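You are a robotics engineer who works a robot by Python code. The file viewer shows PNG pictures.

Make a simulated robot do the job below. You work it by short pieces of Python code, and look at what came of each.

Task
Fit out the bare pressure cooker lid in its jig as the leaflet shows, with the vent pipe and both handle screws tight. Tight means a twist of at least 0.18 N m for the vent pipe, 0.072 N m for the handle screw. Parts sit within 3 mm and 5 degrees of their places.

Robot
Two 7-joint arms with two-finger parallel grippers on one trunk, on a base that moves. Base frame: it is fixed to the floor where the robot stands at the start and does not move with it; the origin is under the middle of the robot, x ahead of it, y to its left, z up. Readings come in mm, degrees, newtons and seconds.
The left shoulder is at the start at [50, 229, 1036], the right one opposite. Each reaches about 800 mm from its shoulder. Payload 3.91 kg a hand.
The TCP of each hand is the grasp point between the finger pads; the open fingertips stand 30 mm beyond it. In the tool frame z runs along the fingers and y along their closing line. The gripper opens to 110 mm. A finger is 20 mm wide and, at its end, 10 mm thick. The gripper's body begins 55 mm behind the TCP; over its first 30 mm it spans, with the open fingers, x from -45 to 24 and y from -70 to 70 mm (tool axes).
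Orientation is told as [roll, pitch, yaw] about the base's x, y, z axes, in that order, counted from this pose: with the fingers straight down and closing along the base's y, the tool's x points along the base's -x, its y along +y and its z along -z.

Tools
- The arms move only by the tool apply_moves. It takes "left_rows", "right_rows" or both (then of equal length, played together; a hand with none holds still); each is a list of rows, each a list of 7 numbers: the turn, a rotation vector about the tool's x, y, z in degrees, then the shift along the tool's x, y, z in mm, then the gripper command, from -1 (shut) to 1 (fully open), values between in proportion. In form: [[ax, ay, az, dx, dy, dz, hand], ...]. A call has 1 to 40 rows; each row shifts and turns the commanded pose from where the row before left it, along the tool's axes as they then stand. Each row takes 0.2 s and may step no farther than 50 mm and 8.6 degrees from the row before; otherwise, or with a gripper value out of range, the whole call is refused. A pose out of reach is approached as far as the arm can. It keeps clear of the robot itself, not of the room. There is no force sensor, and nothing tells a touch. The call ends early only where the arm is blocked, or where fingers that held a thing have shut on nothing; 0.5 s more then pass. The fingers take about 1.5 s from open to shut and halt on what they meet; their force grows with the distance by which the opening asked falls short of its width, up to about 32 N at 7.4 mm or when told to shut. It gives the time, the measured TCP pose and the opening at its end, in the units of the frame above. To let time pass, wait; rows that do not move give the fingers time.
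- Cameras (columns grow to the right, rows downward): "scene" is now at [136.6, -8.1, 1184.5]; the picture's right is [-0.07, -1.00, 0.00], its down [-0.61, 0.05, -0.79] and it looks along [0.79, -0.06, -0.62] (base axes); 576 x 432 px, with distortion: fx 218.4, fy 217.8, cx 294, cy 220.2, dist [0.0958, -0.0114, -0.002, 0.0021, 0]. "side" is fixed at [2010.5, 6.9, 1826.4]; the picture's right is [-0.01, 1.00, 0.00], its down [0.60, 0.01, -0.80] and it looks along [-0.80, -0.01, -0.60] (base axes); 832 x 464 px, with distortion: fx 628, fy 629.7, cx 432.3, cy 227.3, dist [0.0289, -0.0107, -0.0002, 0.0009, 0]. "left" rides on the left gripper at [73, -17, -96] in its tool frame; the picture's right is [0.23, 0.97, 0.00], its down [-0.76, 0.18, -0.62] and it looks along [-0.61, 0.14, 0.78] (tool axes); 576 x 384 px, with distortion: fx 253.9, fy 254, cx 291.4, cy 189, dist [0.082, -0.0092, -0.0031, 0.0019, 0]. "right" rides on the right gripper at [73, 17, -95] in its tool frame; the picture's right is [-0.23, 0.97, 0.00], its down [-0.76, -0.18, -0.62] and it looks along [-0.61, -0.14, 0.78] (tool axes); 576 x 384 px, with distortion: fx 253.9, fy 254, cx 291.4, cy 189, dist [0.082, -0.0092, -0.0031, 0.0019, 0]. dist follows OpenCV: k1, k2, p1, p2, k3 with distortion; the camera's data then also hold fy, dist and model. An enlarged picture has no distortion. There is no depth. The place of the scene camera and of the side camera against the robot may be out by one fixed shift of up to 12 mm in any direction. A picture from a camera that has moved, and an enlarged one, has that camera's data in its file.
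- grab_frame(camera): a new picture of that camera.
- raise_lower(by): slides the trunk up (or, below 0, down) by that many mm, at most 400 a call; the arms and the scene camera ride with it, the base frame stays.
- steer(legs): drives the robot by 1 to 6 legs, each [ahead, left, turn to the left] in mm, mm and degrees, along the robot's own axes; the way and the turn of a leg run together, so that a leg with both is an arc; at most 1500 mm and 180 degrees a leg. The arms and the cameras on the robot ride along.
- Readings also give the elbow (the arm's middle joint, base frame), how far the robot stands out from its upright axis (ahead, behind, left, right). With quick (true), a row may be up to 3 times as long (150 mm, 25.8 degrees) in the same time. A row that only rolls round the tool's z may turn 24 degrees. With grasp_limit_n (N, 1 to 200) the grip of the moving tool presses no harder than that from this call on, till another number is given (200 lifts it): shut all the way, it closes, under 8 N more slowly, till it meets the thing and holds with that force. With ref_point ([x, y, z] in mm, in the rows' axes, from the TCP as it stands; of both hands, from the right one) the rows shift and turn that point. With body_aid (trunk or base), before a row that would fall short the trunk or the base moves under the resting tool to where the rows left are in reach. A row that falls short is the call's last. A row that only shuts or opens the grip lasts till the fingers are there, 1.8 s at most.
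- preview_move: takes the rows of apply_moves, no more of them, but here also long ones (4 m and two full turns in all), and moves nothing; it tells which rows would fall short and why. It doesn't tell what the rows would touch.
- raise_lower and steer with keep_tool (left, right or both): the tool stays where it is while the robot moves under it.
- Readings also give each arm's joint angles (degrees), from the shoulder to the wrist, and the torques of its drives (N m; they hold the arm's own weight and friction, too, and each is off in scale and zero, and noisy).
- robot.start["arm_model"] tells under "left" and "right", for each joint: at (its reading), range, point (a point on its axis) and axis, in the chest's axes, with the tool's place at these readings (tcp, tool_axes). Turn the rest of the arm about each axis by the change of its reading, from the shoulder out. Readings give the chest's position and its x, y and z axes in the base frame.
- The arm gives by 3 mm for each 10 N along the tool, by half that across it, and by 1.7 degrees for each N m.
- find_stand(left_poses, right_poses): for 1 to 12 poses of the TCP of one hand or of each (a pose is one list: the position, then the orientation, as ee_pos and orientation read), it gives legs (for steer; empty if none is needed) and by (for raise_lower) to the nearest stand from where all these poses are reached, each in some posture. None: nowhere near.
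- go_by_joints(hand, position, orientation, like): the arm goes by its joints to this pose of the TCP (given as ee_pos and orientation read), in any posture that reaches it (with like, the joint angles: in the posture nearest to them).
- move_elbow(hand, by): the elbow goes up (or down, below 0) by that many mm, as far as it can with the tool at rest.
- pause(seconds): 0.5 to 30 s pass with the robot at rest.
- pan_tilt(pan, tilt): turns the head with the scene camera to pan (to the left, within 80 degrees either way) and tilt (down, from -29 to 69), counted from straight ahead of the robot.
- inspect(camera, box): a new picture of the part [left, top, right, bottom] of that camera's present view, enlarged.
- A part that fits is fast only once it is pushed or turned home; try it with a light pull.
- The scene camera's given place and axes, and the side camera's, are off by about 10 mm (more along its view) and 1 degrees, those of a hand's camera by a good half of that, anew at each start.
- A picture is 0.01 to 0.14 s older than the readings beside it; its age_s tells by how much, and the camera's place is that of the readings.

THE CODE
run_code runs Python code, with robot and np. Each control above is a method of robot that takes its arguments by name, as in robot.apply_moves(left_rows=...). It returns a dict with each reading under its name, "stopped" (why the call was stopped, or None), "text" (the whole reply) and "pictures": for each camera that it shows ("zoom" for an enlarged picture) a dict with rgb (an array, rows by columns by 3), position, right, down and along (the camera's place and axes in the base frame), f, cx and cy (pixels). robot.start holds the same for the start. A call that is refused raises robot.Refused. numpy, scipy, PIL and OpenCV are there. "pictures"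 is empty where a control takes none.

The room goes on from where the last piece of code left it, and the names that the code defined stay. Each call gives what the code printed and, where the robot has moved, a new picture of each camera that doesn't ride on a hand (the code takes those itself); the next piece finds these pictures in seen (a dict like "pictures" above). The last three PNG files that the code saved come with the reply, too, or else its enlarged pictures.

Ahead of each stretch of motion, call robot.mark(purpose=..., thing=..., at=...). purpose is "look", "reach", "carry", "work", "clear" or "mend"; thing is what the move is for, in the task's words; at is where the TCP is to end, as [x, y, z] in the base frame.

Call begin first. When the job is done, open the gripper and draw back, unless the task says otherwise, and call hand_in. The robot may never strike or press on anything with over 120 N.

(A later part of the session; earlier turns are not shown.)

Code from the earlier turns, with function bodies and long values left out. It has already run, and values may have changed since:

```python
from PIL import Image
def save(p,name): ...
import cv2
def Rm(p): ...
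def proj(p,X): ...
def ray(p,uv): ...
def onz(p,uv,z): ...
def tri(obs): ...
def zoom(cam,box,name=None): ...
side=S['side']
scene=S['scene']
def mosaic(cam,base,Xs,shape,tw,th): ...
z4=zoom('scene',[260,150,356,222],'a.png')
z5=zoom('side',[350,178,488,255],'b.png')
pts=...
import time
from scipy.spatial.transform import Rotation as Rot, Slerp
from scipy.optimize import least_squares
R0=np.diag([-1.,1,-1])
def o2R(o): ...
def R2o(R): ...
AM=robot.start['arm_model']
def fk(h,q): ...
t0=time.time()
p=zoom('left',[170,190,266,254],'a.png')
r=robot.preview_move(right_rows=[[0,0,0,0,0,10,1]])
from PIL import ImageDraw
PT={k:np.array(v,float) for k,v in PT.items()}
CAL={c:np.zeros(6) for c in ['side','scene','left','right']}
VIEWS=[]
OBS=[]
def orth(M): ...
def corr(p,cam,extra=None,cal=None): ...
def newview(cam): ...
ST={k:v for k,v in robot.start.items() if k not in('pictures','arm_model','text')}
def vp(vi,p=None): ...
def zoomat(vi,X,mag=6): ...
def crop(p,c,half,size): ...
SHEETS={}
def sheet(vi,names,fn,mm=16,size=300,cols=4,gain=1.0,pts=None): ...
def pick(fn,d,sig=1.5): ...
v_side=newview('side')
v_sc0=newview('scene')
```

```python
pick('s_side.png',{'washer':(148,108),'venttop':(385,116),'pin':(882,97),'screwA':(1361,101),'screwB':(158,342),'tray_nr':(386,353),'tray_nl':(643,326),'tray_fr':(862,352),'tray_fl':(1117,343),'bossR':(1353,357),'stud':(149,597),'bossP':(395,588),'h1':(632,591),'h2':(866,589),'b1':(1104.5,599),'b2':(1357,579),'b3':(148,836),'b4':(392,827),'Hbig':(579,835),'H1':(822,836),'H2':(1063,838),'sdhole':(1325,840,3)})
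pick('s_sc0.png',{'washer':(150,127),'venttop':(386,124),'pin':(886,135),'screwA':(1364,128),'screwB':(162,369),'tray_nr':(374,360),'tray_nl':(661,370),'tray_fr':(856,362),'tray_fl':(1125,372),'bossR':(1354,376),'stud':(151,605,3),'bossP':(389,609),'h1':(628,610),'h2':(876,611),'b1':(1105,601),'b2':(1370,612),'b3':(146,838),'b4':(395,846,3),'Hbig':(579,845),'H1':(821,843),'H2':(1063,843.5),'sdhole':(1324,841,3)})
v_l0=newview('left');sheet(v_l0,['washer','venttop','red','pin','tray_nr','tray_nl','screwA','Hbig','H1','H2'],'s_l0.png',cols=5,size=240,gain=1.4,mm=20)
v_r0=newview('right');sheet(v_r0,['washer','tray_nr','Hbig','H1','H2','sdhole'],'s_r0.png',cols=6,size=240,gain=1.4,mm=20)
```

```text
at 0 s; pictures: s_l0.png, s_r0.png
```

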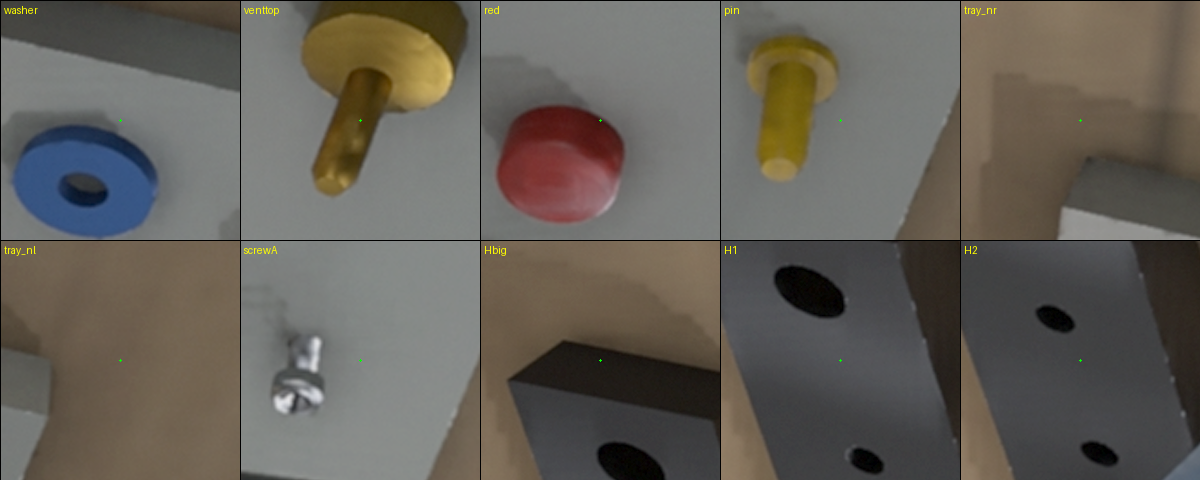

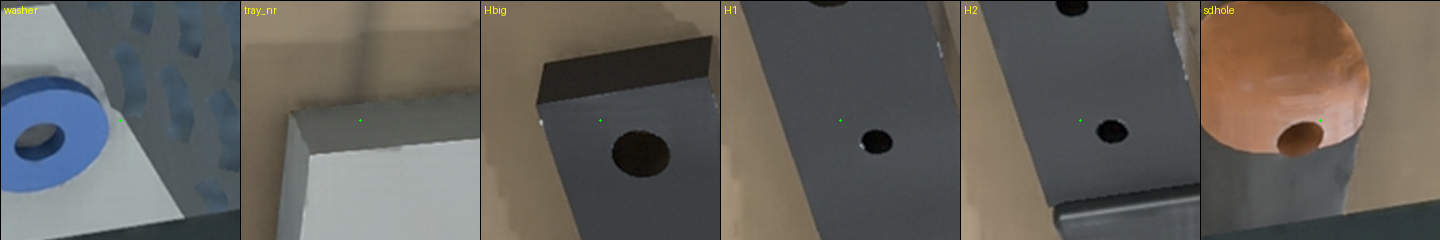

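```python
pick('s_l0.png',{'washer':(83,189),'venttop':(332,186),'pin':(779,169),'tray_nr':(1062,207),'tray_nl':(48,416),'screwA':(297,400),'Hbig':(810,291),'H1':(1055,318),'H2':(1100,454)})
pick('s_r0.png',{'washer':(39,141),'tray_nr':(309,155),'Hbig':(641,154),'H1':(876,141),'H2':(1112,131.5),'sdhole':(1300,139,3)})
PLANES=[['tray_nr','tray_nl','tray_fr','tray_fl'],['b1','b2','b3','b4'],['h1','h2'],['screwA','screwB']]
TOBS=[] # (cam, tool-frame camera dict, function->tool point, normalized uv, sigma)
def ba(verbose=True):
    names=sorted({o[1] for o in OBS});cams=list(CAL);vs=sorted({o[0] for o in OBS if VIEWS[o[0]]['cam']!='side'})
    x0=np.concatenate([np.concatenate([CAL[c] for c in cams]),np.concatenate([VIEWS[v]['e'] for v in vs]),np.concatenate([PT[n] for n in names])])
    nc=6*len(cams);nv=6*len(vs)
    byv={}
    for o in OBS: byv.setdefault(o[0],[]).append(o)
    D={v:(orth(Rm(VIEWS[v]['p'])).T,np.array(VIEWS[v]['p']['position'],float),np.array([names.index(o[1]) for o in l]),np.array([o[2] for o in l]),np.array([o[3] for o in l])) for v,l in byv.items()}
    pri={'side':[10,10,15,1,1,1],'scene':[10,10,15,1,1,1],'left':[5,5,8,.6,.6,.6],'right':[5,5,8,.6,.6,.6]}
    def res(x,rep=False):
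        out=[];P=x[nc+nv:].reshape(-1,3)
        for v,(R,t,idx,uv,sg) in D.items():
            cam=VIEWS[v]['cam'];c=x[6*cams.index(cam):][:6].copy()
            if v in vs:
                e=x[nc+6*vs.index(v):][:6];c+=e
                out.append(e/np.array(VSIG[cam]))
            R2=R@Rot.from_rotvec(np.radians(c[3:])).as_matrix();q=(P[idx]-t-R@c[:3])@R2
            d=q[:,:2]/q[:,2:]-uv;out.append((d/sg[:,None]).ravel())
            if rep:
                mm=np.linalg.norm(d,axis=1)*q[:,2]
                print(v,cam,'n',len(idx),'rms %.2f max %.2f'%(np.sqrt((mm**2).mean()),mm.max()),names[idx[mm.argmax()]],'e',VIEWS[v]['e'])
        for i,c in enumerate(cams): out.append(x[6*i:6*i+6]/np.array(pri[c]))
        for pl in PLANES:
            z=np.array([P[names.index(n),2] for n in pl if n in names]);out.append((z-z.mean())/0.1)
        out.append((P-x0[nc+nv:].reshape(-1,3)).ravel()/50)
        for f in TOBS: out.append(f({c:x[6*i:6*i+6] for i,c in enumerate(cams)}))
        return np.concatenate(out)
    s=least_squares(res,x0,loss='soft_l1',f_scale=2);x=s.x
    for i,c in enumerate(cams): CAL[c]=x[6*i:6*i+6]
    for i,v in enumerate(vs): VIEWS[v]['e']=x[nc+6*i:][:6]
    for i,n in enumerate(names): PT[n]=x[nc+nv+3*i:][:3]
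    sd=np.sqrt(np.diag(np.linalg.inv(s.jac.T@s.jac)))
    if verbose:
        res(x,True)
        for i,c in enumerate(cams): print(c,CAL[c],'+-',sd[6*i:6*i+6])
        for i,n in enumerate(names): print(n,PT[n],'+-',sd[nc+nv+3*i:][:3])
VSIG={'scene':[.5,.5,.5,.05,.05,.05],'left':[.3,.3,.3,.05,.05,.05],'right':[.3,.3,.3,.05,.05,.05]}
ba()
a=zoom('left',[125,100,221,164]);b=zoom('left',[350,150,446,214]);c=zoom('right',[145,130,241,194]);d=zoom('right',[360,90,456,154])
FZ=[a,b,c,d]
Image.fromarray(np.vstack([np.hstack([a['rgb'],b['rgb']]),np.hstack([c['rgb'],d['rgb']])])).save('f.png')
for h,ps in (('left',[a,b]),('right',[c,d])):
    R=o2R(ST[h+'_orientation']);t=np.array(ST[h+'_ee_pos'])
    for p,sy in zip(ps,(-1,1)):
        print(h,proj(corr(p,h),[t+R@np.array([sx*10,sy*yy,30]) for yy in (55,65) for sx in (1,-1)]).round(0).tolist())
```

```text
0 side n 22 rms 0.10 max 0.22 bossP e [0. 0. 0. 0. 0. 0.]
1 scene n 22 rms 0.14 max 0.29 stud e [ 0.01 -0.02  0.01 -0.   -0.   -0.  ]
2 left n 9 rms 0.12 max 0.17 venttop e [ 0.01 -0.02 -0.   -0.    0.    0.  ]
3 right n 6 rms 0.11 max 0.24 sdhole e [ 0.    0.01 -0.01 -0.   -0.   -0.  ]
side [-3.52 -2.8  17.5  -0.96  0.02  0.58] +- [ 7.35  5.73 13.67  0.09  0.21  0.17]
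scene [ 2.05 -9.06  9.85 -0.59 -0.07 -0.19] +- [4.11 4.38 5.27 0.06 0.21 0.17]
left [ 2.99 -6.01 -0.24 -0.1   0.41  0.04] +- [3.92 4.19 5.13 0.19 0.22 0.22]
right [  0.39   3.82 -12.68  -0.39  -0.03  -0.25] +- [3.74 4.15 5.03 0.4  0.34 0.22]
H1 [ 638.66 -119.04  879.8 ] +- [4.56 3.84 5.  ]
H2 [ 668.62 -119.95  879.87] +- [4.64 3.86 5.01]
Hbig [ 602.88 -117.77  879.82] +- [4.48 3.82 5.  ]
b1 [952.21 107.26 884.55] +- [5.64 3.82 4.98]
b2 [973.8  320.9  884.57] +- [5.83 4.32 4.98]
b3 [1318.6    71.09  884.57] +- [7.91 4.8  4.98]
b4 [1340.08  284.61  884.55] +- [8.08 5.17 4.98]
bossP [1152.83  195.19  913.43] +- [6.82 4.41 4.88]
bossR [1258.02  214.73  913.52] +- [7.5  4.75 4.88]
h1 [1117.39  198.99  917.32] +- [6.6  4.32 4.86]
h2 [1087.86  201.78  917.36] +- [6.42 4.24 4.86]
pin [727.73 257.4  903.45] +- [4.73 3.74 4.91]
screwA [806.87 249.54 891.59] +- [5.01 3.81 4.96]
screwB [861.21 243.99 891.59] +- [5.23 3.87 4.95]
sdhole [690.14   4.02 897.23] +- [4.61 3.52 4.94]
stud [1210.15  189.54  916.69] +- [7.19 4.56 4.88]
tray_fl [893.39 271.11 879.49] +- [5.39 4.   5.  ]
tray_fr [873.79  73.19 879.5 ] +- [5.25 3.67 5.  ]
tray_nl [686.2  291.34 879.51] +- [4.63 3.82 5.  ]
tray_nr [666.52  93.64 879.49] +- [4.5  3.42 5.  ]
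venttop [745.06 117.72 918.37] +- [4.73 3.5  4.86]
washer [699.47 145.9  883.74] +- [4.59 3.48 4.99]
left [[362.0, 158.0], [366.0, 353.0], [240.0, 133.0], [253.0, 332.0]]
left [[218.0, 108.0], [131.0, 264.0], [313.0, 127.0], [219.0, 280.0]]
right [[339.0, 146.0], [417.0, 296.0], [251.0, 165.0], [335.0, 312.0]]
right [[160.0, 152.0], [160.0, 336.0], [271.0, 129.0], [263.0, 317.0]]
at 0 s; pictures: f.png
```

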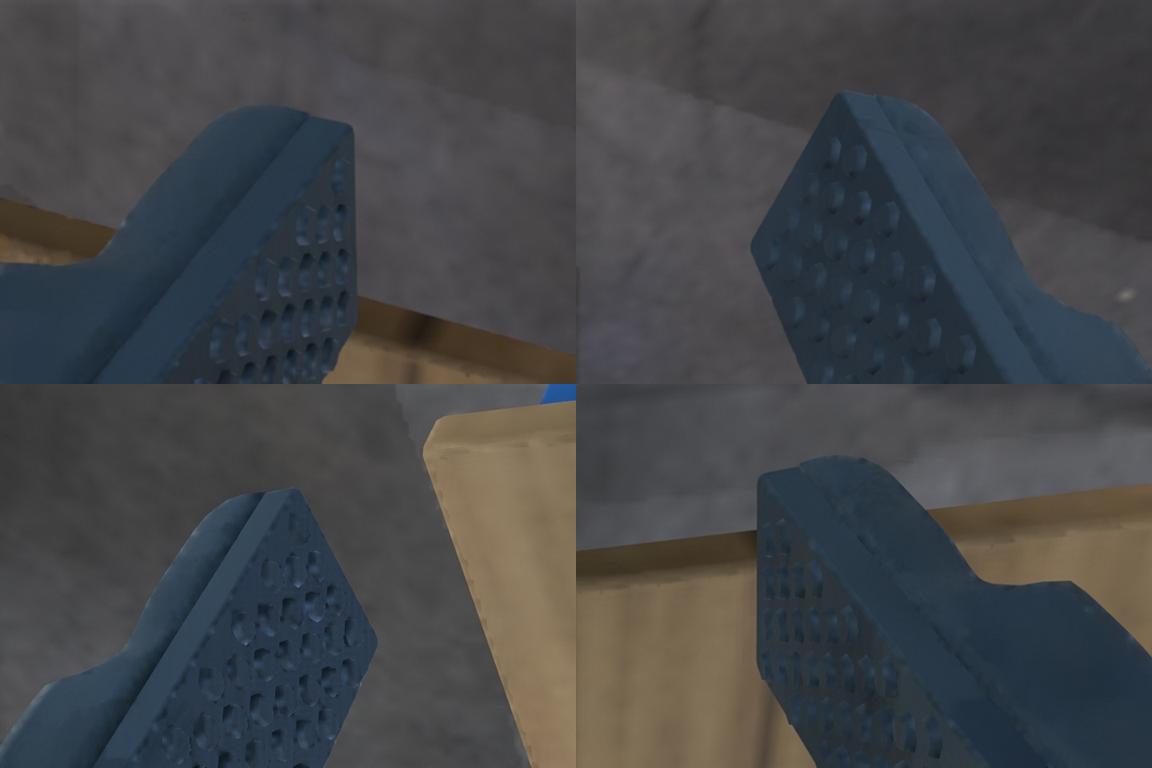

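```python
def camtool(h):
    Ts=[];Rs=[]
    for v in VIEWS:
        if v['cam']==h:
            R=o2R(v['st'][h+'_orientation']);t=np.array(v['st'][h+'_ee_pos'])
            Ts.append(R.T@(v['p']['position']-t));Rs.append(Rm(v['p'])@R)
    return np.mean(Ts,0),orth(np.mean(Rs,0)),np.std(Ts,0)
CT={h:camtool(h) for h in ('left','right')}
print(CT)
def intool(p,h,cal=None):
    q=dict(p);q['position']=CT[h][0];q['right'],q['down'],q['along']=CT[h][1]
    return corr(q,h,cal=cal)
def tobs(h,p,X,uv,sig=3):
    p={k:v for k,v in p.items() if k!='rgb'}
    TOBS.append(lambda cal:((proj(intool(p,h,cal[h]),X)-np.array(uv))/sig).ravel())
tobs('left',FZ[0],[[10,-55,30],[-10,-55,30]],[(354,123),(357,326)])
tobs('left',FZ[1],[[10,55,30],[-10,55,30]],[(263,89),(173,248)])
tobs('right',FZ[2],[[10,-55,30],[-10,-55,30]],[(298,102),(379,258)])
tobs('right',FZ[3],[[10,55,30],[-10,55,30]],[(182,90),(181,284)])
ba();ba()
print([f(CAL)*3 for f in TOBS])
```

```text
{'left': (array([ 72.47, -18.93, -95.9 ]), array([[ 0.23,  0.97,  0.  ],
       [-0.76,  0.18, -0.62],
       [-0.61,  0.14,  0.78]]), array([0., 0., 0.])), 'right': (array([ 74.2,  16.6, -94.8]), array([[-0.23,  0.97, -0.  ],
       [-0.76, -0.18, -0.62],
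       [-0.61, -0.14,  0.78]]), array([0., 0., 0.]))}
0 side n 22 rms 0.10 max 0.23 bossP e [0. 0. 0. 0. 0. 0.]
1 scene n 22 rms 0.14 max 0.28 stud e [ 0.01 -0.02  0.02 -0.   -0.   -0.  ]
2 left n 9 rms 0.13 max 0.16 pin e [ 0.01  0.02  0.09 -0.    0.01 -0.01]
3 right n 6 rms 0.14 max 0.26 sdhole e [-0.04 -0.02 -0.1   0.   -0.   -0.  ]
side [-1.01  6.09  9.67 -0.98 -0.06  0.52] +- [3.81 4.1  9.47 0.09 0.12 0.09]
scene [ 2.46 -9.2  17.95 -0.58 -0.16 -0.25] +- [1.92 1.76 0.87 0.06 0.13 0.1 ]
left [ 0.65 -4.7   6.35 -0.15  0.58 -0.04] +- [0.34 0.44 0.35 0.17 0.12 0.1 ]
right [ 1.27  7.65 -4.28 -0.24  0.08 -0.33] +- [0.66 0.68 0.41 0.25 0.22 0.11]
H1 [ 646.69 -119.23  874.02] +- [2.36 1.92 2.64]
H2 [ 676.73 -120.08  874.09] +- [2.53 1.94 2.64]
Hbig [ 610.82 -118.04  874.06] +- [2.16 1.9  2.63]
b1 [960.73 108.29 878.87] +- [3.91 1.28 2.62]
b2 [982.03 322.62 878.89] +- [4.02 1.45 2.62]
b3 [1328.21   72.7   878.89] +- [5.9  2.01 2.62]
b4 [1349.39  286.91  878.87] +- [5.99 2.06 2.62]
bossP [1161.75  196.86  907.85] +- [4.99 1.58 2.49]
bossR [1267.21  216.66  907.94] +- [5.56 1.8  2.5 ]
h1 [1126.2   200.61  911.74] +- [4.8  1.51 2.46]
h2 [1096.59  203.35  911.79] +- [4.64 1.45 2.46]
pin [735.4  258.48 897.81] +- [2.73 0.96 2.52]
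screwA [814.8  250.77 885.93] +- [3.15 1.04 2.59]
screwB [869.26 245.27 885.93] +- [3.42 1.11 2.59]
sdhole [698.09   4.26 891.52] +- [2.6  1.35 2.56]
stud [1219.24  191.3   911.12] +- [5.3  1.7  2.49]
tray_fl [901.48 272.53 873.77] +- [3.59 1.21 2.63]
tray_fr [882.15  73.98 873.77] +- [3.5  1.25 2.63]
tray_nl [693.67 292.46 873.78] +- [2.52 1.02 2.63]
tray_nr [674.26  94.08 873.75] +- [2.4  1.   2.63]
venttop [753.   118.39 912.77] +- [2.82 0.99 2.45]
washer [707.22 146.56 878.01] +- [2.57 0.92 2.62]
0 side n 22 rms 0.10 max 0.23 bossP e [0. 0. 0. 0. 0. 0.]
1 scene n 22 rms 0.14 max 0.28 stud e [ 0.01 -0.02  0.02 -0.   -0.   -0.  ]
2 left n 9 rms 0.13 max 0.17 pin e [ 0.02  0.02  0.09 -0.    0.01 -0.01]
3 right n 6 rms 0.13 max 0.24 sdhole e [-0.04 -0.02 -0.09  0.   -0.01 -0.  ]
side [-1.36  7.37  6.14 -0.98 -0.07  0.52] +- [3.82 4.08 9.35 0.09 0.12 0.09]
scene [ 2.92 -8.89 17.96 -0.58 -0.17 -0.25] +- [1.91 1.76 0.87 0.06 0.13 0.1 ]
left [ 0.63 -4.7   6.35 -0.15  0.59 -0.05] +- [0.34 0.44 0.35 0.17 0.12 0.1 ]
right [ 1.44  7.57 -4.26 -0.27  0.02 -0.33] +- [0.65 0.68 0.41 0.25 0.21 0.11]
H1 [ 647.5  -119.87  873.14] +- [2.33 1.91 2.61]
H2 [ 677.6  -120.72  873.21] +- [2.5  1.92 2.62]
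Hbig [ 611.55 -118.67  873.17] +- [2.13 1.89 2.61]
b1 [962.17 108.14 878.  ] +- [3.87 1.28 2.6 ]
b2 [983.5  322.91 878.02] +- [3.98 1.45 2.6 ]
b3 [1330.41   72.49  878.02] +- [5.83 2.01 2.6 ]
b4 [1351.63  287.15  878.  ] +- [5.92 2.06 2.6 ]
bossP [1163.6   196.9   907.03] +- [4.93 1.58 2.47]
bossR [1269.28  216.75  907.13] +- [5.49 1.81 2.48]
h1 [1127.98  200.65  910.94] +- [4.74 1.51 2.44]
h2 [1098.31  203.4   910.98] +- [4.58 1.46 2.44]
pin [736.36 258.63 896.97] +- [2.7  0.96 2.5 ]
screwA [815.93 250.91 885.07] +- [3.12 1.04 2.57]
screwB [870.51 245.4  885.07] +- [3.38 1.11 2.57]
sdhole [699.     3.89 890.67] +- [2.57 1.35 2.54]
stud [1221.21  191.34  910.32] +- [5.24 1.7  2.47]
tray_fl [902.79 272.72 872.89] +- [3.55 1.21 2.61]
tray_fr [883.43  73.76 872.89] +- [3.46 1.25 2.61]
tray_nl [694.55 292.67 872.89] +- [2.49 1.02 2.61]
tray_nr [675.11  93.88 872.87] +- [2.37 1.   2.61]
venttop [754.01 118.24 911.96] +- [2.79 0.99 2.43]
washer [708.14 146.47 877.13] +- [2.54 0.92 2.6 ]
[array([-0.1 , -3.19,  0.33,  1.49]), array([ 2.18, -1.36, -2.89,  3.34]), array([-0.5 , -2.71,  3.49,  3.01]), array([-0.67, -2.67, -1.05,  3.48])]
at 0 s; pictures: none, as the robot has not moved
```

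```python
CMD={h:[np.array(ST[h+'_ee_pos'],float),o2R([0,0,0]),1.0] for h in('left','right')}
LOG=[]
def upd(r,show=('left','right')):
    for k,v in r.items():
        if k in ST: ST[k]=v
    LOG.append({k:v for k,v in r.items() if k!='pictures'})
    ex=[k for k in r if k not in ST and k not in('pictures','text')]
    if r.get('stopped') or ex: print('!!',r.get('stopped'),{k:r[k] for k in ex})
    for h in show:
        print(h,'t',ST['clock'],np.array(ST[h+'_ee_pos']),np.array(ST[h+'_orientation']),'open',ST[h+'_opening'],'d_cmd',np.array(ST[h+'_ee_pos'])-CMD[h][0],'\n   q',np.array(ST[h+'_joint angles']),'tau',np.array(ST[h+'_joint torques']),'elbow',np.array(ST[h+'_elbow']))
    return r
def sync(h):
    CMD[h][0]=np.array(ST[h+'_ee_pos'],float);CMD[h][1]=o2R(ST[h+'_orientation'])
def g(mm): return float(np.clip(mm/55.-1,-1,1))
def plan(h,wps,v=45,w=8.0,ease=True):
    # wps: list of (pos, orientation or R or None, opening mm or None[, speed mm/row]); returns list of poses
    p,R,gr=CMD[h];out=[]
    for i,wp in enumerate(wps):
        p2=p if wp[0] is None else np.array(wp[0],float)
        R2=R if wp[1] is None else (o2R(wp[1]) if np.ndim(wp[1])==1 else wp[1])
        g2=gr if wp[2] is None else g(wp[2]);vv=wp[3] if len(wp)>3 else v
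        rv=Rot.from_matrix(R.T@R2).as_rotvec()
        n=int(max(1,np.ceil(np.linalg.norm(p2-p)/vv-1e-6),np.ceil(np.degrees(np.linalg.norm(rv))/w-1e-6)))
        ss=np.arange(1,n+1)/n
        if ease and i==len(wps)-1 and np.linalg.norm(p2-p)/n>12: ss=np.r_[ss[:-1],1-0.3/n,1]
        for s in ss: out.append((p+(p2-p)*s,R@Rot.from_rotvec(rv*s).as_matrix(),g2))
        p,R,gr=p2,R2,g2
    return out
def torows(h,poses):
    p,R,_=CMD[h];rows=[]
    for p2,R2,g2 in poses:
        rows.append([float(x) for x in np.r_[np.degrees(Rot.from_matrix(R.T@R2).as_rotvec()),R.T@(p2-p),g2]]);p,R=p2,R2
    return rows
def play(plans,check=True,quiet=False,**kw):
    n=max(len(x) for x in plans.values())
    args={h+'_rows':torows(h,x+[x[-1]]*(n-len(x))) for h,x in plans.items()}
    if check:
        t=robot.preview_move(**args)['text']
        if 'every row is in reach' not in t: raise RuntimeError(t)
    r=robot.apply_moves(**args,**kw)
    for h,x in plans.items(): CMD[h]=[x[-1][0].copy(),x[-1][1].copy(),x[-1][2]]
    return upd(r,() if quiet else tuple(plans))
def move(h,wps,v=45,w=8.0,**kw): return play({h:plan(h,wps,v,w)},**kw)
def mark(purpose,thing,at): robot.mark(purpose=purpose,thing=thing,at=[round(float(x),1) for x in at])
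mark('reach','handle',[715,-122,897])
r=upd(robot.steer(legs=[[200,60,0]]));print(r['text'])
for h in('left','right'):
    sync(h);p=robot.grab_frame(camera=h)['pictures'][h];print(h,CMD[h][1].T@(p['position']-CMD[h][0]))
r=move('right',[([715,-122,965],[0,0,-1.8],60)]);print(r['pictures'].keys())
v_r1=newview('right');save(VIEWS[v_r1]['p'],'a.png')
print(camtool('right'))
sheet(v_r1,['washer','tray_nr','venttop','Hbig','H1','H2','sdhole'],'s_r1.png',cols=4,size=240,gain=1.4)
v_sc1=newview('scene');sheet(v_sc1,list(PT),'s_sc1.png',cols=6,size=240,gain=1.3)
```

```text
left t 1.9 [ 534.8  308.3 1191.6] [0. 0. 0.] open 110.0 d_cmd [201.   58.9  -2.6] 
   q [ -10.6  139.9   47.9   93.   -36.1  107.9 -140.9] tau [ 5.41  5.07  2.51 -5.32  0.04  0.01  0.  ] elbow [ 307.7  477.2 1274.7]
right t 1.9 [ 615.4   34.1 1167.9] [0.  0.  0.1] open 109.9 d_cmd [198.8  60.    0. ] 
   q [ 126.5   10.5  -81.7   68.   -59.5  115.2 -112.8] tau [11.42  0.96  3.28 -1.85  0.   -0.12  0.03] elbow [ 499.2 -206.4 1219.9]
clock: 1.9
left_ee_pos: [534.8, 308.3, 1191.6]
left_orientation: [0.0, 0.0, 0.0]
left_opening: 110.0
left_joint angles: [-10.6, 139.9, 47.9, 93.0, -36.1, 107.9, -140.9]
left_joint torques: [5.41, 5.07, 2.51, -5.32, 0.04, 0.01, 0.0]
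left_elbow: [307.7, 477.2, 1274.7]
right_ee_pos: [615.4, 34.1, 1167.9]
right_orientation: [0.0, 0.0, 0.1]
right_opening: 109.9
right_joint angles: [126.5, 10.5, -81.7, 68.0, -59.5, 115.2, -112.8]
right_joint torques: [11.42, 0.96, 3.28, -1.85, 0.0, -0.12, 0.03]
right_elbow: [499.2, -206.4, 1219.9]
trunk travel left (down, up): [-256.0, 247.0]
robot x, y, heading: [205.4, 58.1, -0.1]
stands out: [461.0, 295.0, 492.0, 332.0]
chest position: [200.3, 59.9, 1036.2]
chest axes: [[1.0, 0.0017, -0.0004], [-0.0017, 1.0, 0.0], [0.0004, 0.0, 1.0]]
head pan, tilt: [-4.3, 38.0]
left [ 73.5 -15.6 -97.5]
right [ 71.87  15.93 -95.8 ]
!! None {"right joints allow a turn about the tool's z of": [320.0, -40.0]}
right t 3.8 [ 716.2 -121.5  964. ] [ 0.  -0.2 -1.8] open 60.5 d_cmd [ 1.2  0.5 -1. ] 
   q [ 114.    34.5 -104.9   83.7  -70.6   91.3 -131.2] tau [13.76 -1.64  4.54 -1.25 -0.05 -0.15  0.09] elbow [ 497.2 -327.9 1143.1]
dict_keys([])
(array([ 73.92,  16.89, -95.28]), array([[-0.23,  0.97, -0.  ],
       [-0.76, -0.18, -0.62],
       [-0.61, -0.14,  0.78]]), array([0.28, 0.29, 0.48]))
at 4 s; pictures: scene, side, a.png, s_r1.png, s_sc1.png
```

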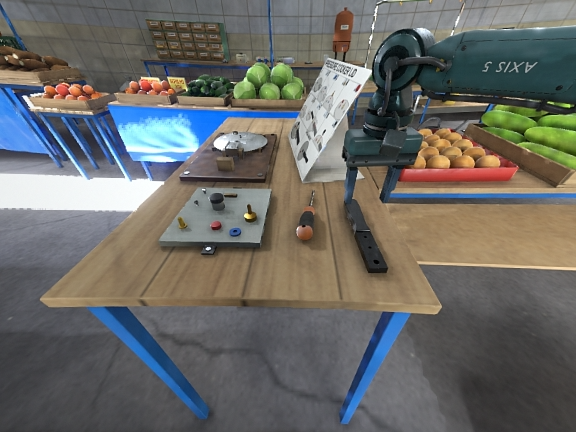

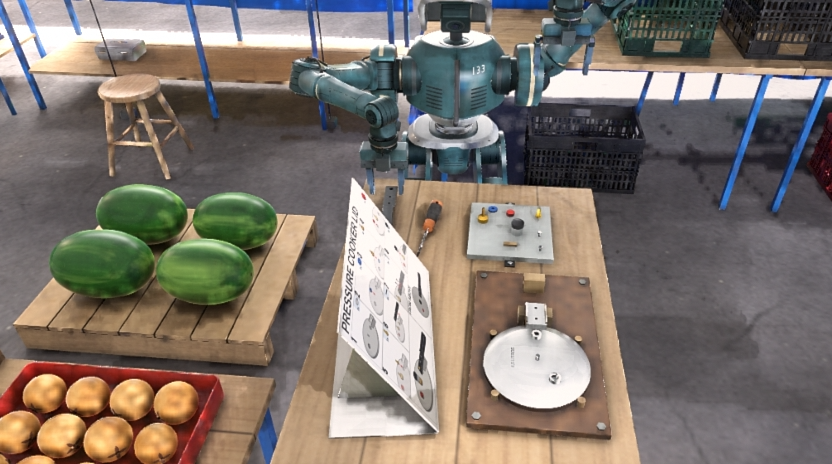

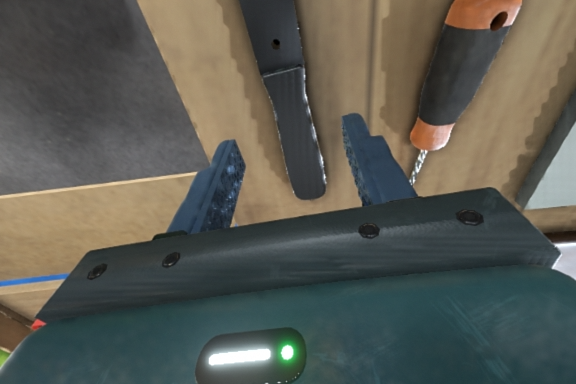

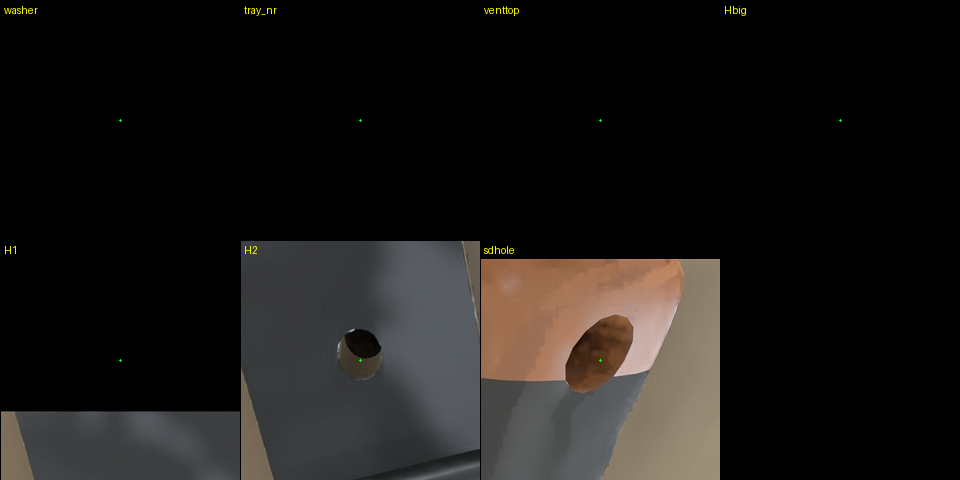

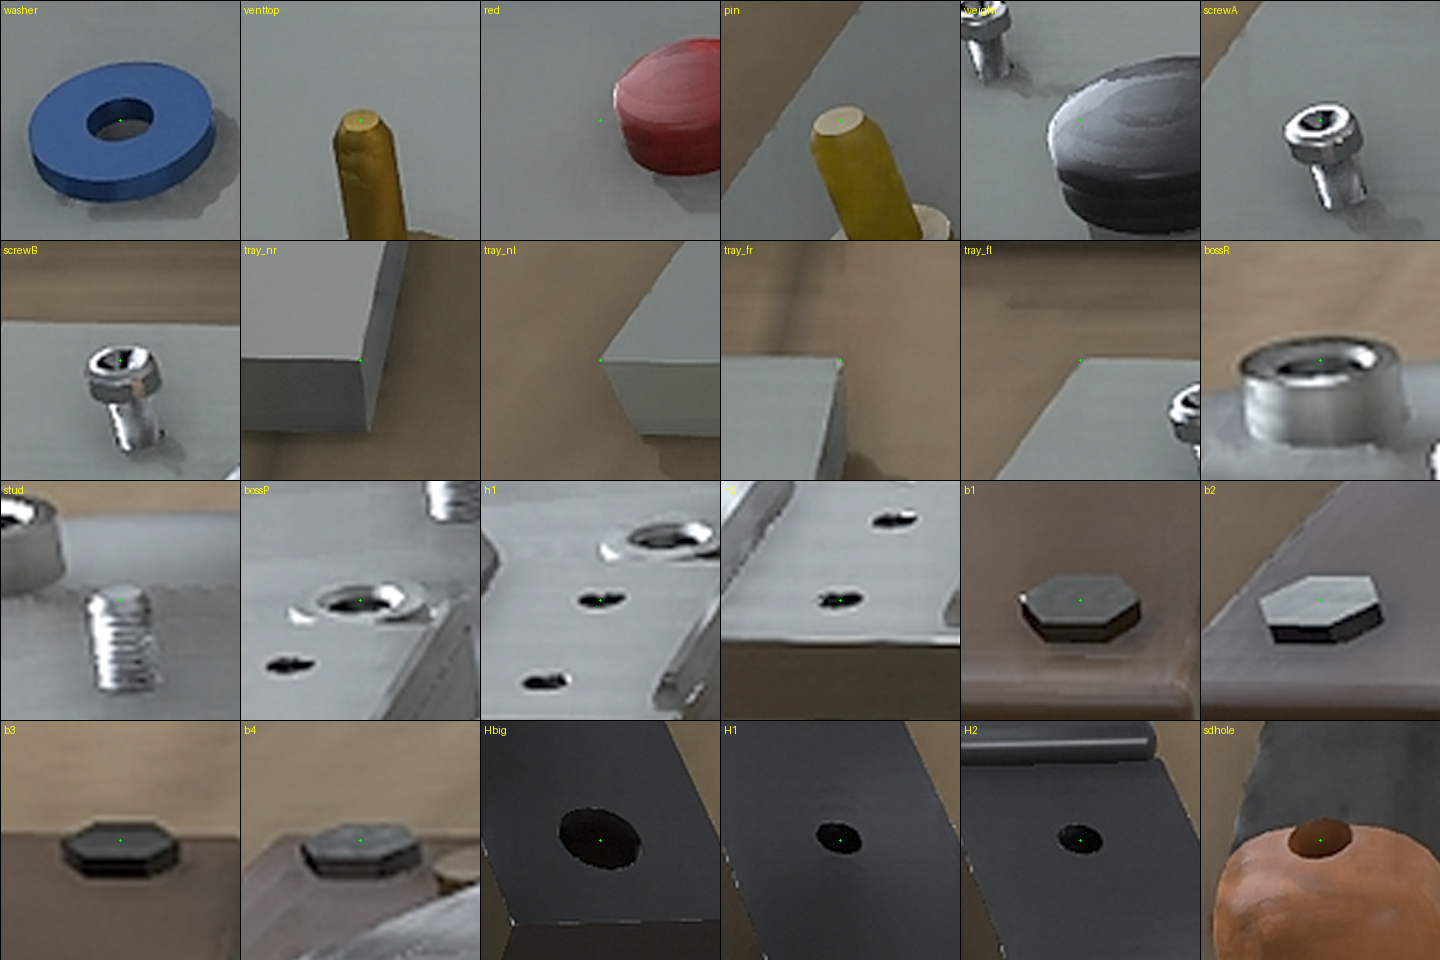

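```python
pick('s_r1.png',{'H2':(360,354.5),'sdhole':(599,354,3)})
pick('s_sc1.png',{'washer':(120.5,120),'venttop':(361.5,120),'pin':(839,121),'screwA':(1321,119),'screwB':(122,361),'tray_nr':(361,360),'tray_nl':(600,361),'tray_fr':(841,359),'tray_fl':(1081,359),'bossR':(1319,361),'stud':(119,597,3),'bossP':(361,601),'h1':(601,600),'h2':(840,600),'b1':(1080.5,600),'b2':(1320,601),'b3':(120,841),'b4':(361,842),'Hbig':(600,839),'H1':(839.5,838.5),'H2':(1080,839),'sdhole':(1320,838,3)})
CT['right']=(CT['right'][0],orth(np.array([[-.2277,.9737,0],[-.7607,-.1779,-.6243],[-.6079,-.1421,.7812]])))
CT['left']=(CT['left'][0],orth(np.array([[.2277,.9737,0],[-.7607,.1779,-.6243],[-.6079,.1421,.7812]])))
def handp(p,h):
    R=orth(Rm(p)).T@CT[h][1];return np.array(p['position'])-R@CT[h][0],R
def hand(h,show=True):
    t,R=handp(robot.grab_frame(camera=h)['pictures'][h],h)
    if show: print(h,'true',t,R2o(R),'d_cmd',t-CMD[h][0],np.degrees(Rot.from_matrix(R@CMD[h][1].T).as_rotvec()))
    return t,R
VSIG={'scene':[.2,.2,.2,.02,.02,.02],'left':[.15,.15,.15,.02,.02,.02],'right':[.15,.15,.15,.02,.02,.02]}
ba();hand('right');hand('left')
def ortho(vi,c,z,half,res=0.25,p=None):
    p=vp(vi,p);hx,hy=half
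    ys=np.arange(c[1]+hy,c[1]-hy,-res);xs=np.arange(c[0]-hx,c[0]+hx,res)
    X,Y=np.meshgrid(xs,ys);uv=proj(p,np.c_[X.ravel(),Y.ravel(),np.full(X.size,z)]).astype(np.float32)
    im=cv2.remap(p['rgb'],uv[:,0].reshape(X.shape),uv[:,1].reshape(X.shape),cv2.INTER_CUBIC)
    im=Image.fromarray((255*(im/255.)**0.75).astype(np.uint8));d=ImageDraw.Draw(im)
    for x in np.arange(np.ceil(xs[0]/20)*20,xs[-1],20):
        d.text(((x-xs[0])/res-8,2),'%d'%x,fill=(255,255,0))
        for y in np.arange(np.ceil(ys[-1]/20)*20,ys[0],20):
            u,v=(x-xs[0])/res,(ys[0]-y)/res;d.ellipse([u-1,v-1,u+1,v+1],fill=(0,255,0));d.text((2,v-5),'%d'%y,fill=(255,255,0))
    return im
ortho(v_r1,(770,-60),880,(140,100)).save('a.png')
v_l1=newview('left');save(VIEWS[v_l1]['p'],'b.png')
nm=['washer','venttop','pin','screwA','screwB','tray_nr','tray_nl','tray_fr','tray_fl','b1','b2','Hbig']
sheet(v_l1,nm,'s_l1.png',cols=6,size=240,gain=1.4)
```

```text
0 side n 22 rms 0.11 max 0.25 bossP e [0. 0. 0. 0. 0. 0.]
1 scene n 22 rms 0.16 max 0.34 stud e [-0.02 -0.04  0.02 -0.   -0.   -0.  ]
2 left n 9 rms 0.17 max 0.27 screwA e [ 0.01 -0.01  0.02  0.    0.   -0.  ]
3 right n 6 rms 0.13 max 0.22 sdhole e [-0.01 -0.01 -0.03  0.   -0.   -0.  ]
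4 right n 2 rms 0.06 max 0.08 sdhole e [ 0.    0.02  0.01 -0.   -0.    0.  ]
5 scene n 22 rms 0.11 max 0.30 stud e [ 0.02  0.03 -0.02  0.    0.    0.  ]
side [-2.38  8.01  7.27 -0.96 -0.03  0.51] +- [2.05 2.13 1.66 0.07 0.07 0.06]
scene [ 2.5  -8.   17.73 -0.57 -0.13 -0.23] +- [0.74 0.68 0.47 0.03 0.07 0.05]
left [ 0.47 -4.72  6.35 -0.1   0.64 -0.03] +- [0.23 0.27 0.34 0.08 0.06 0.05]
right [ 1.47  7.93 -4.2  -0.14  0.01 -0.33] +- [0.25 0.3  0.38 0.09 0.06 0.08]
H1 [ 646.92 -119.7   872.63] +- [0.39 0.33 0.81]
H2 [ 676.97 -120.56  872.69] +- [0.35 0.3  0.82]
Hbig [ 610.94 -118.5   872.67] +- [0.37 0.35 0.81]
b1 [961.63 108.1  877.52] +- [0.72 0.48 0.84]
b2 [982.93 322.84 877.54] +- [0.88 0.6  0.84]
b3 [1329.87   72.24  877.54] +- [1.09 0.87 0.85]
b4 [1351.08  286.82  877.5 ] +- [1.18 0.95 0.85]
bossP [1163.08  196.7   906.55] +- [0.98 0.71 0.83]
bossR [1268.76  216.57  906.67] +- [1.09 0.83 0.84]
h1 [1127.51  200.47  910.5 ] +- [0.95 0.67 0.82]
h2 [1097.81  203.27  910.54] +- [0.92 0.64 0.82]
pin [735.69 258.73 896.52] +- [0.67 0.44 0.82]
screwA [815.41 250.92 884.61] +- [0.72 0.45 0.83]
screwB [869.91 245.32 884.59] +- [0.74 0.48 0.83]
sdhole [698.41   4.02 890.23] +- [0.44 0.36 0.77]
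stud [1220.86  191.12  910.04] +- [1.05 0.78 0.86]
tray_fl [902.33 272.66 872.47] +- [0.78 0.51 0.83]
tray_fr [882.92  73.74 872.45] +- [0.62 0.41 0.82]
tray_nl [693.92 292.76 872.46] +- [0.67 0.46 0.82]
tray_nr [674.48  93.99 872.42] +- [0.48 0.33 0.82]
venttop [753.41 118.28 911.47] +- [0.56 0.35 0.79]
washer [707.52 146.57 876.67] +- [0.54 0.36 0.82]
right true [ 716.67 -120.86  964.86] [ 0.04 -0.13 -1.8 ] d_cmd [ 1.67  1.14 -0.14] [ 0.04 -0.14 -0.  ]
left true [ 533.83  311.93 1193.21] [0.01 0.07 0.07] d_cmd [-0.97  3.63  1.61] [0.01 0.07 0.07]
at 4 s; pictures: a.png, b.png, s_l1.png
```

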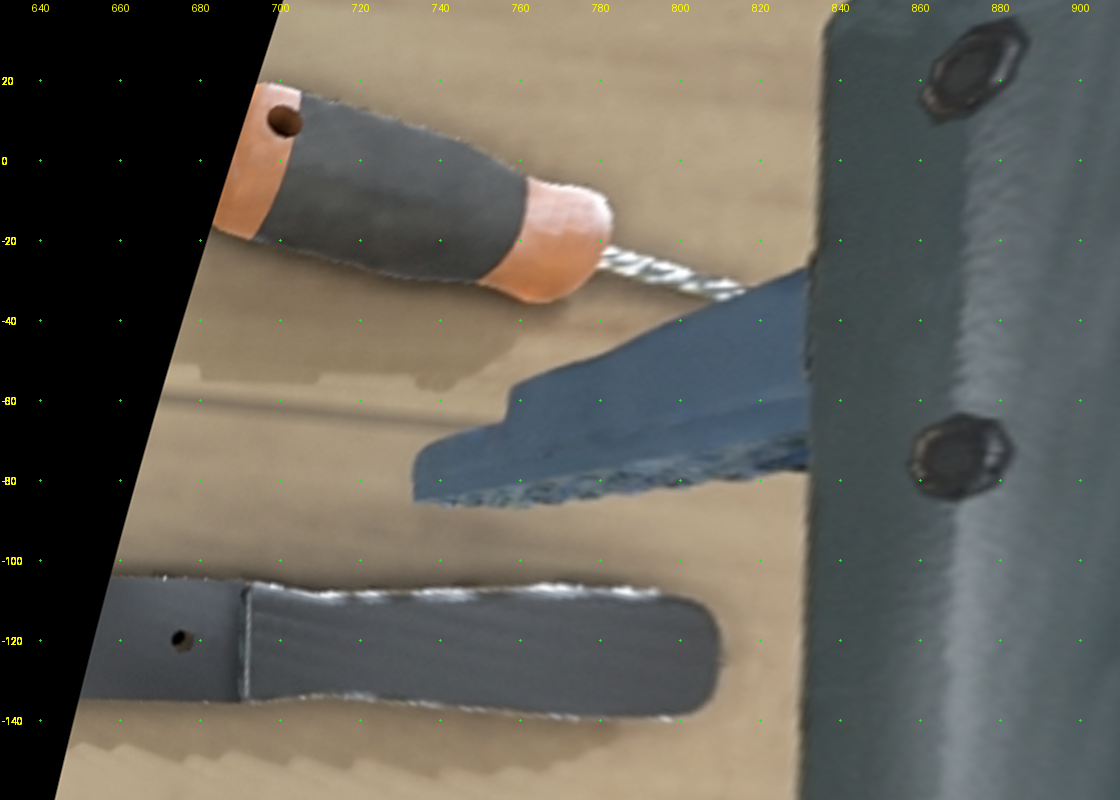

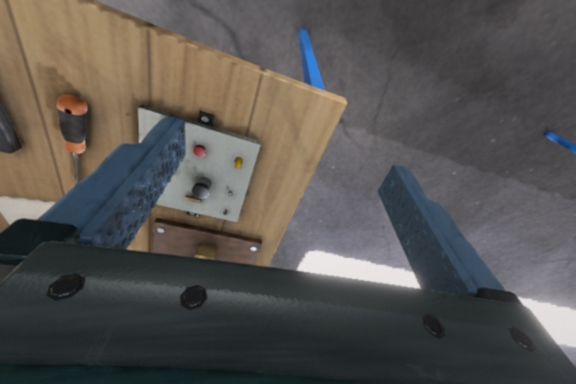

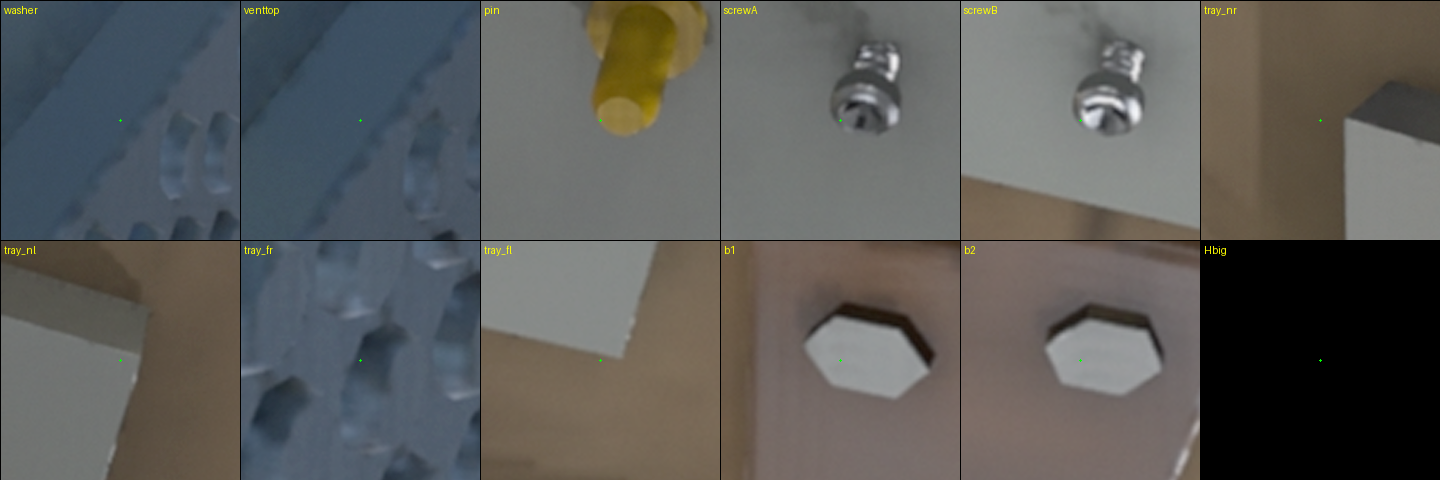

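```python
pick('s_l1.png',{'pin':(621,116),'screwA':(863,116),'screwB':(1105,117),'tray_nr':(1344,118),'tray_nl':(140,356),'tray_fl':(622,358),'b1':(867,357),'b2':(1104,357)})
CT['right']=(np.array([73,17,-95.5]),CT['right'][1]);CT['left']=(np.array([73,-17,-95.5]),CT['left'][1])
def fixview(v):
    h=v['cam']
    if h in('left','right') and 'raw' not in v:
        v['raw']=np.array(v['p']['position']);t,R=handp(v['p'],h)
        v['p']['position']=(v['raw']+np.array(v['st'][h+'_ee_pos'])+R@CT[h][0])/2
for v in VIEWS: fixview(v)
def newview(cam):
    p=robot.grab_frame(camera=cam)['pictures'][cam]
    VIEWS.append({'cam':cam,'p':p,'e':np.zeros(6),'st':dict(ST),'cmd':{h:(CMD[h][0].copy(),CMD[h][1].copy()) for h in CMD}});fixview(VIEWS[-1]);return len(VIEWS)-1
def vp(vi,p=None):
    v=VIEWS[vi];q=dict(v['p'] if p is None else p)
    for k in('position','right','down','along'): q[k]=v['p'][k]
    return corr(q,v['cam'],v['e'])
def vhand(vi,show=True):
    v=VIEWS[vi];h=v['cam'];w=vp(vi);c=intool(v['p'],h)
    R=Rm(w).T@Rm(c);t=w['position']-R@c['position']
    if show: print(h,'seen at',t,R2o(R),'d_cmd',t-v['cmd'][h][0])
    return t,R
VSIG={'scene':[.5,.5,.5,.03,.03,.03],'left':[.8,.8,.8,.05,.05,.05],'right':[.8,.8,.8,.05,.05,.05]}
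ba();vhand(v_r1)
print(VIEWS[v_sc1]['p']['position']-VIEWS[v_sc0]['p']['position'])
for L in LOG: print(fk('right',L['right_joint angles'])[0]+np.array([200.3,59.9,1036.2]),L['chest position'])
```

```text
0 side n 22 rms 0.10 max 0.25 bossP e [0. 0. 0. 0. 0. 0.]
1 scene n 22 rms 0.16 max 0.35 stud e [-0.04 -0.11  0.08 -0.01  0.   -0.01]
2 left n 9 rms 0.17 max 0.26 screwA e [ 0.53 -0.39  0.8   0.    0.03 -0.  ]
3 right n 6 rms 0.09 max 0.17 sdhole e [-0.16 -0.13 -0.12  0.   -0.   -0.  ]
4 right n 2 rms 0.08 max 0.11 sdhole e [-0.12  0.48 -0.05 -0.   -0.    0.  ]
5 scene n 22 rms 0.11 max 0.30 stud e [ 0.04  0.09 -0.06  0.01 -0.    0.01]
6 left n 8 rms 0.10 max 0.18 tray_fl e [-0.13  0.16 -0.56  0.   -0.02 -0.  ]
side [-2.66  8.78  8.85 -0.94 -0.04  0.51] +- [2.51 2.15 3.   0.07 0.08 0.07]
scene [ 3.33 -7.41 17.94 -0.58 -0.13 -0.24] +- [0.94 0.84 0.73 0.03 0.08 0.06]
left [-1.25 -4.21  6.   -0.02  0.54 -0.01] +- [0.28 0.26 0.34 0.08 0.09 0.08]
right [ 1.01  6.5  -4.23 -0.19 -0.05 -0.34] +- [0.48 0.49 0.39 0.17 0.15 0.09]
H1 [ 646.45 -120.46  872.23] +- [0.78 0.71 1.01]
H2 [ 676.5  -121.31  872.29] +- [0.8  0.71 1.01]
Hbig [ 610.49 -119.26  872.27] +- [0.74 0.7  1.01]
b1 [961.04 107.32 876.99] +- [1.16 0.8  1.02]
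b2 [982.25 321.91 877.01] +- [1.25 0.93 1.02]
b3 [1329.16   71.53  877.02] +- [1.81 1.26 1.03]
b4 [1350.29  285.98  876.97] +- [1.85 1.35 1.03]
bossP [1162.41  195.89  906.  ] +- [1.53 1.06 0.99]
bossR [1268.04  215.77  906.11] +- [1.71 1.2  1.01]
h1 [1126.85  199.65  909.95] +- [1.47 1.01 0.98]
h2 [1097.17  202.45  909.99] +- [1.42 0.98 0.98]
pin [735.1  257.77 896.03] +- [0.83 0.66 0.98]
screwA [814.77 250.   884.09] +- [0.95 0.71 1.  ]
screwB [869.33 244.48 884.06] +- [1.03 0.76 1.  ]
sdhole [697.95   3.2  889.76] +- [0.81 0.64 0.98]
stud [1220.17  190.33  909.49] +- [1.64 1.14 1.02]
tray_fl [901.74 271.7  872.01] +- [1.09 0.81 1.01]
tray_fr [882.35  72.93 871.98] +- [1.04 0.72 1.01]
tray_nl [693.33 291.74 872.  ] +- [0.79 0.68 1.01]
tray_nr [673.96  93.16 871.97] +- [0.72 0.58 1.  ]
venttop [752.86 117.44 910.97] +- [0.84 0.62 0.96]
washer [706.98 145.7  876.21] +- [0.78 0.6  1.01]
Traceback (most recent call last):
  File "code13", line 23, in <module>
    ba();vhand(v_r1)
         ~~~~~^^^^^^
  File "code13", line 20, in vhand
    if show: print(h,'seen at',t,R2o(R),'d_cmd',t-v['cmd'][h][0])
                                                  ~^^^^^^^
KeyError: 'cmd'
at 4 s; pictures: none, as the robot has not moved
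```

```python
VIEWS[v_r1]['cmd']={h:(CMD[h][0].copy(),CMD[h][1].copy()) for h in CMD}
t,R=vhand(v_r1)
print(VIEWS[v_sc1]['p']['position']-VIEWS[v_sc0]['p']['position'])
CMD['right'][0]=t.copy()
mark('reach','handle',[717,-122.6,894])
move('right',[([717,-122.6,894],[0,0,-1.8],45)],v=30)
move('right',[(None,None,0)])
hand('right')
for L in LOG: print(fk('right',L['right_joint angles'])[0]+np.array([200.3,59.9,1036.2]),L['chest position'])
v_r2=newview('right');save(VIEWS[v_r2]['p'],'a.png')
sheet(v_r2,['H2'],'s_r2.png',cols=1,size=400,gain=1.4,mm=8)
v_sc2=newview('scene');print(VIEWS[v_sc2]['p']['position']);save(zoomat(v_sc2,[690,-122,880],4),'b.png')
```

```text
right seen at [ 716.14 -121.56  964.42] [ 0.04 -0.14 -1.8 ] d_cmd [ 1.14  0.44 -0.58]
[201.   59.9   1. ]
!! None {"right joints allow a turn about the tool's z of": [310.0, -40.0]}
right t 5.1 [ 716.5 -122.2  895.9] [ 0.  -0.2 -1.8] open 45.1 d_cmd [-0.5  0.4  1.9] 
   q [ 107.4   35.7 -106.9   87.1  -75.8   84.2 -129.5] tau [13.   -1.11  4.71 -1.   -0.06 -0.19  0.02] elbow [ 505.5 -333.4 1108.7]
!! None {"right joints allow a turn about the tool's z of": [310.0, -40.0]}
right t 5.8 [ 716.5 -122.2  895.9] [ 0.  -0.3 -1.8] open 32.1 d_cmd [-0.5  0.4  1.9] 
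   q [ 107.4   35.8 -106.9   87.2  -75.8   84.2 -129.4] tau [13.28 -1.57  4.71 -1.03  0.   -0.05  0.04] elbow [ 506.3 -335.6 1108.2]
right true [ 716.85 -123.06  894.3 ] [-0.08 -0.14 -1.84] d_cmd [-0.15 -0.46  0.3 ] [-0.08 -0.14 -0.04]
[ 615.89   33.44 1168.95] [200.3, 59.9, 1036.2]
[ 715.08 -123.04  963.92] [200.7, 59.7, 1036.3]
[ 716.16 -123.07  894.83] [200.7, 59.7, 1036.3]
[ 715.79 -123.46  894.72] [200.7, 59.7, 1036.3]
[ 337.6   51.9 1185.5]
at 6 s; pictures: scene, side, a.png, s_r2.png, b.png
```

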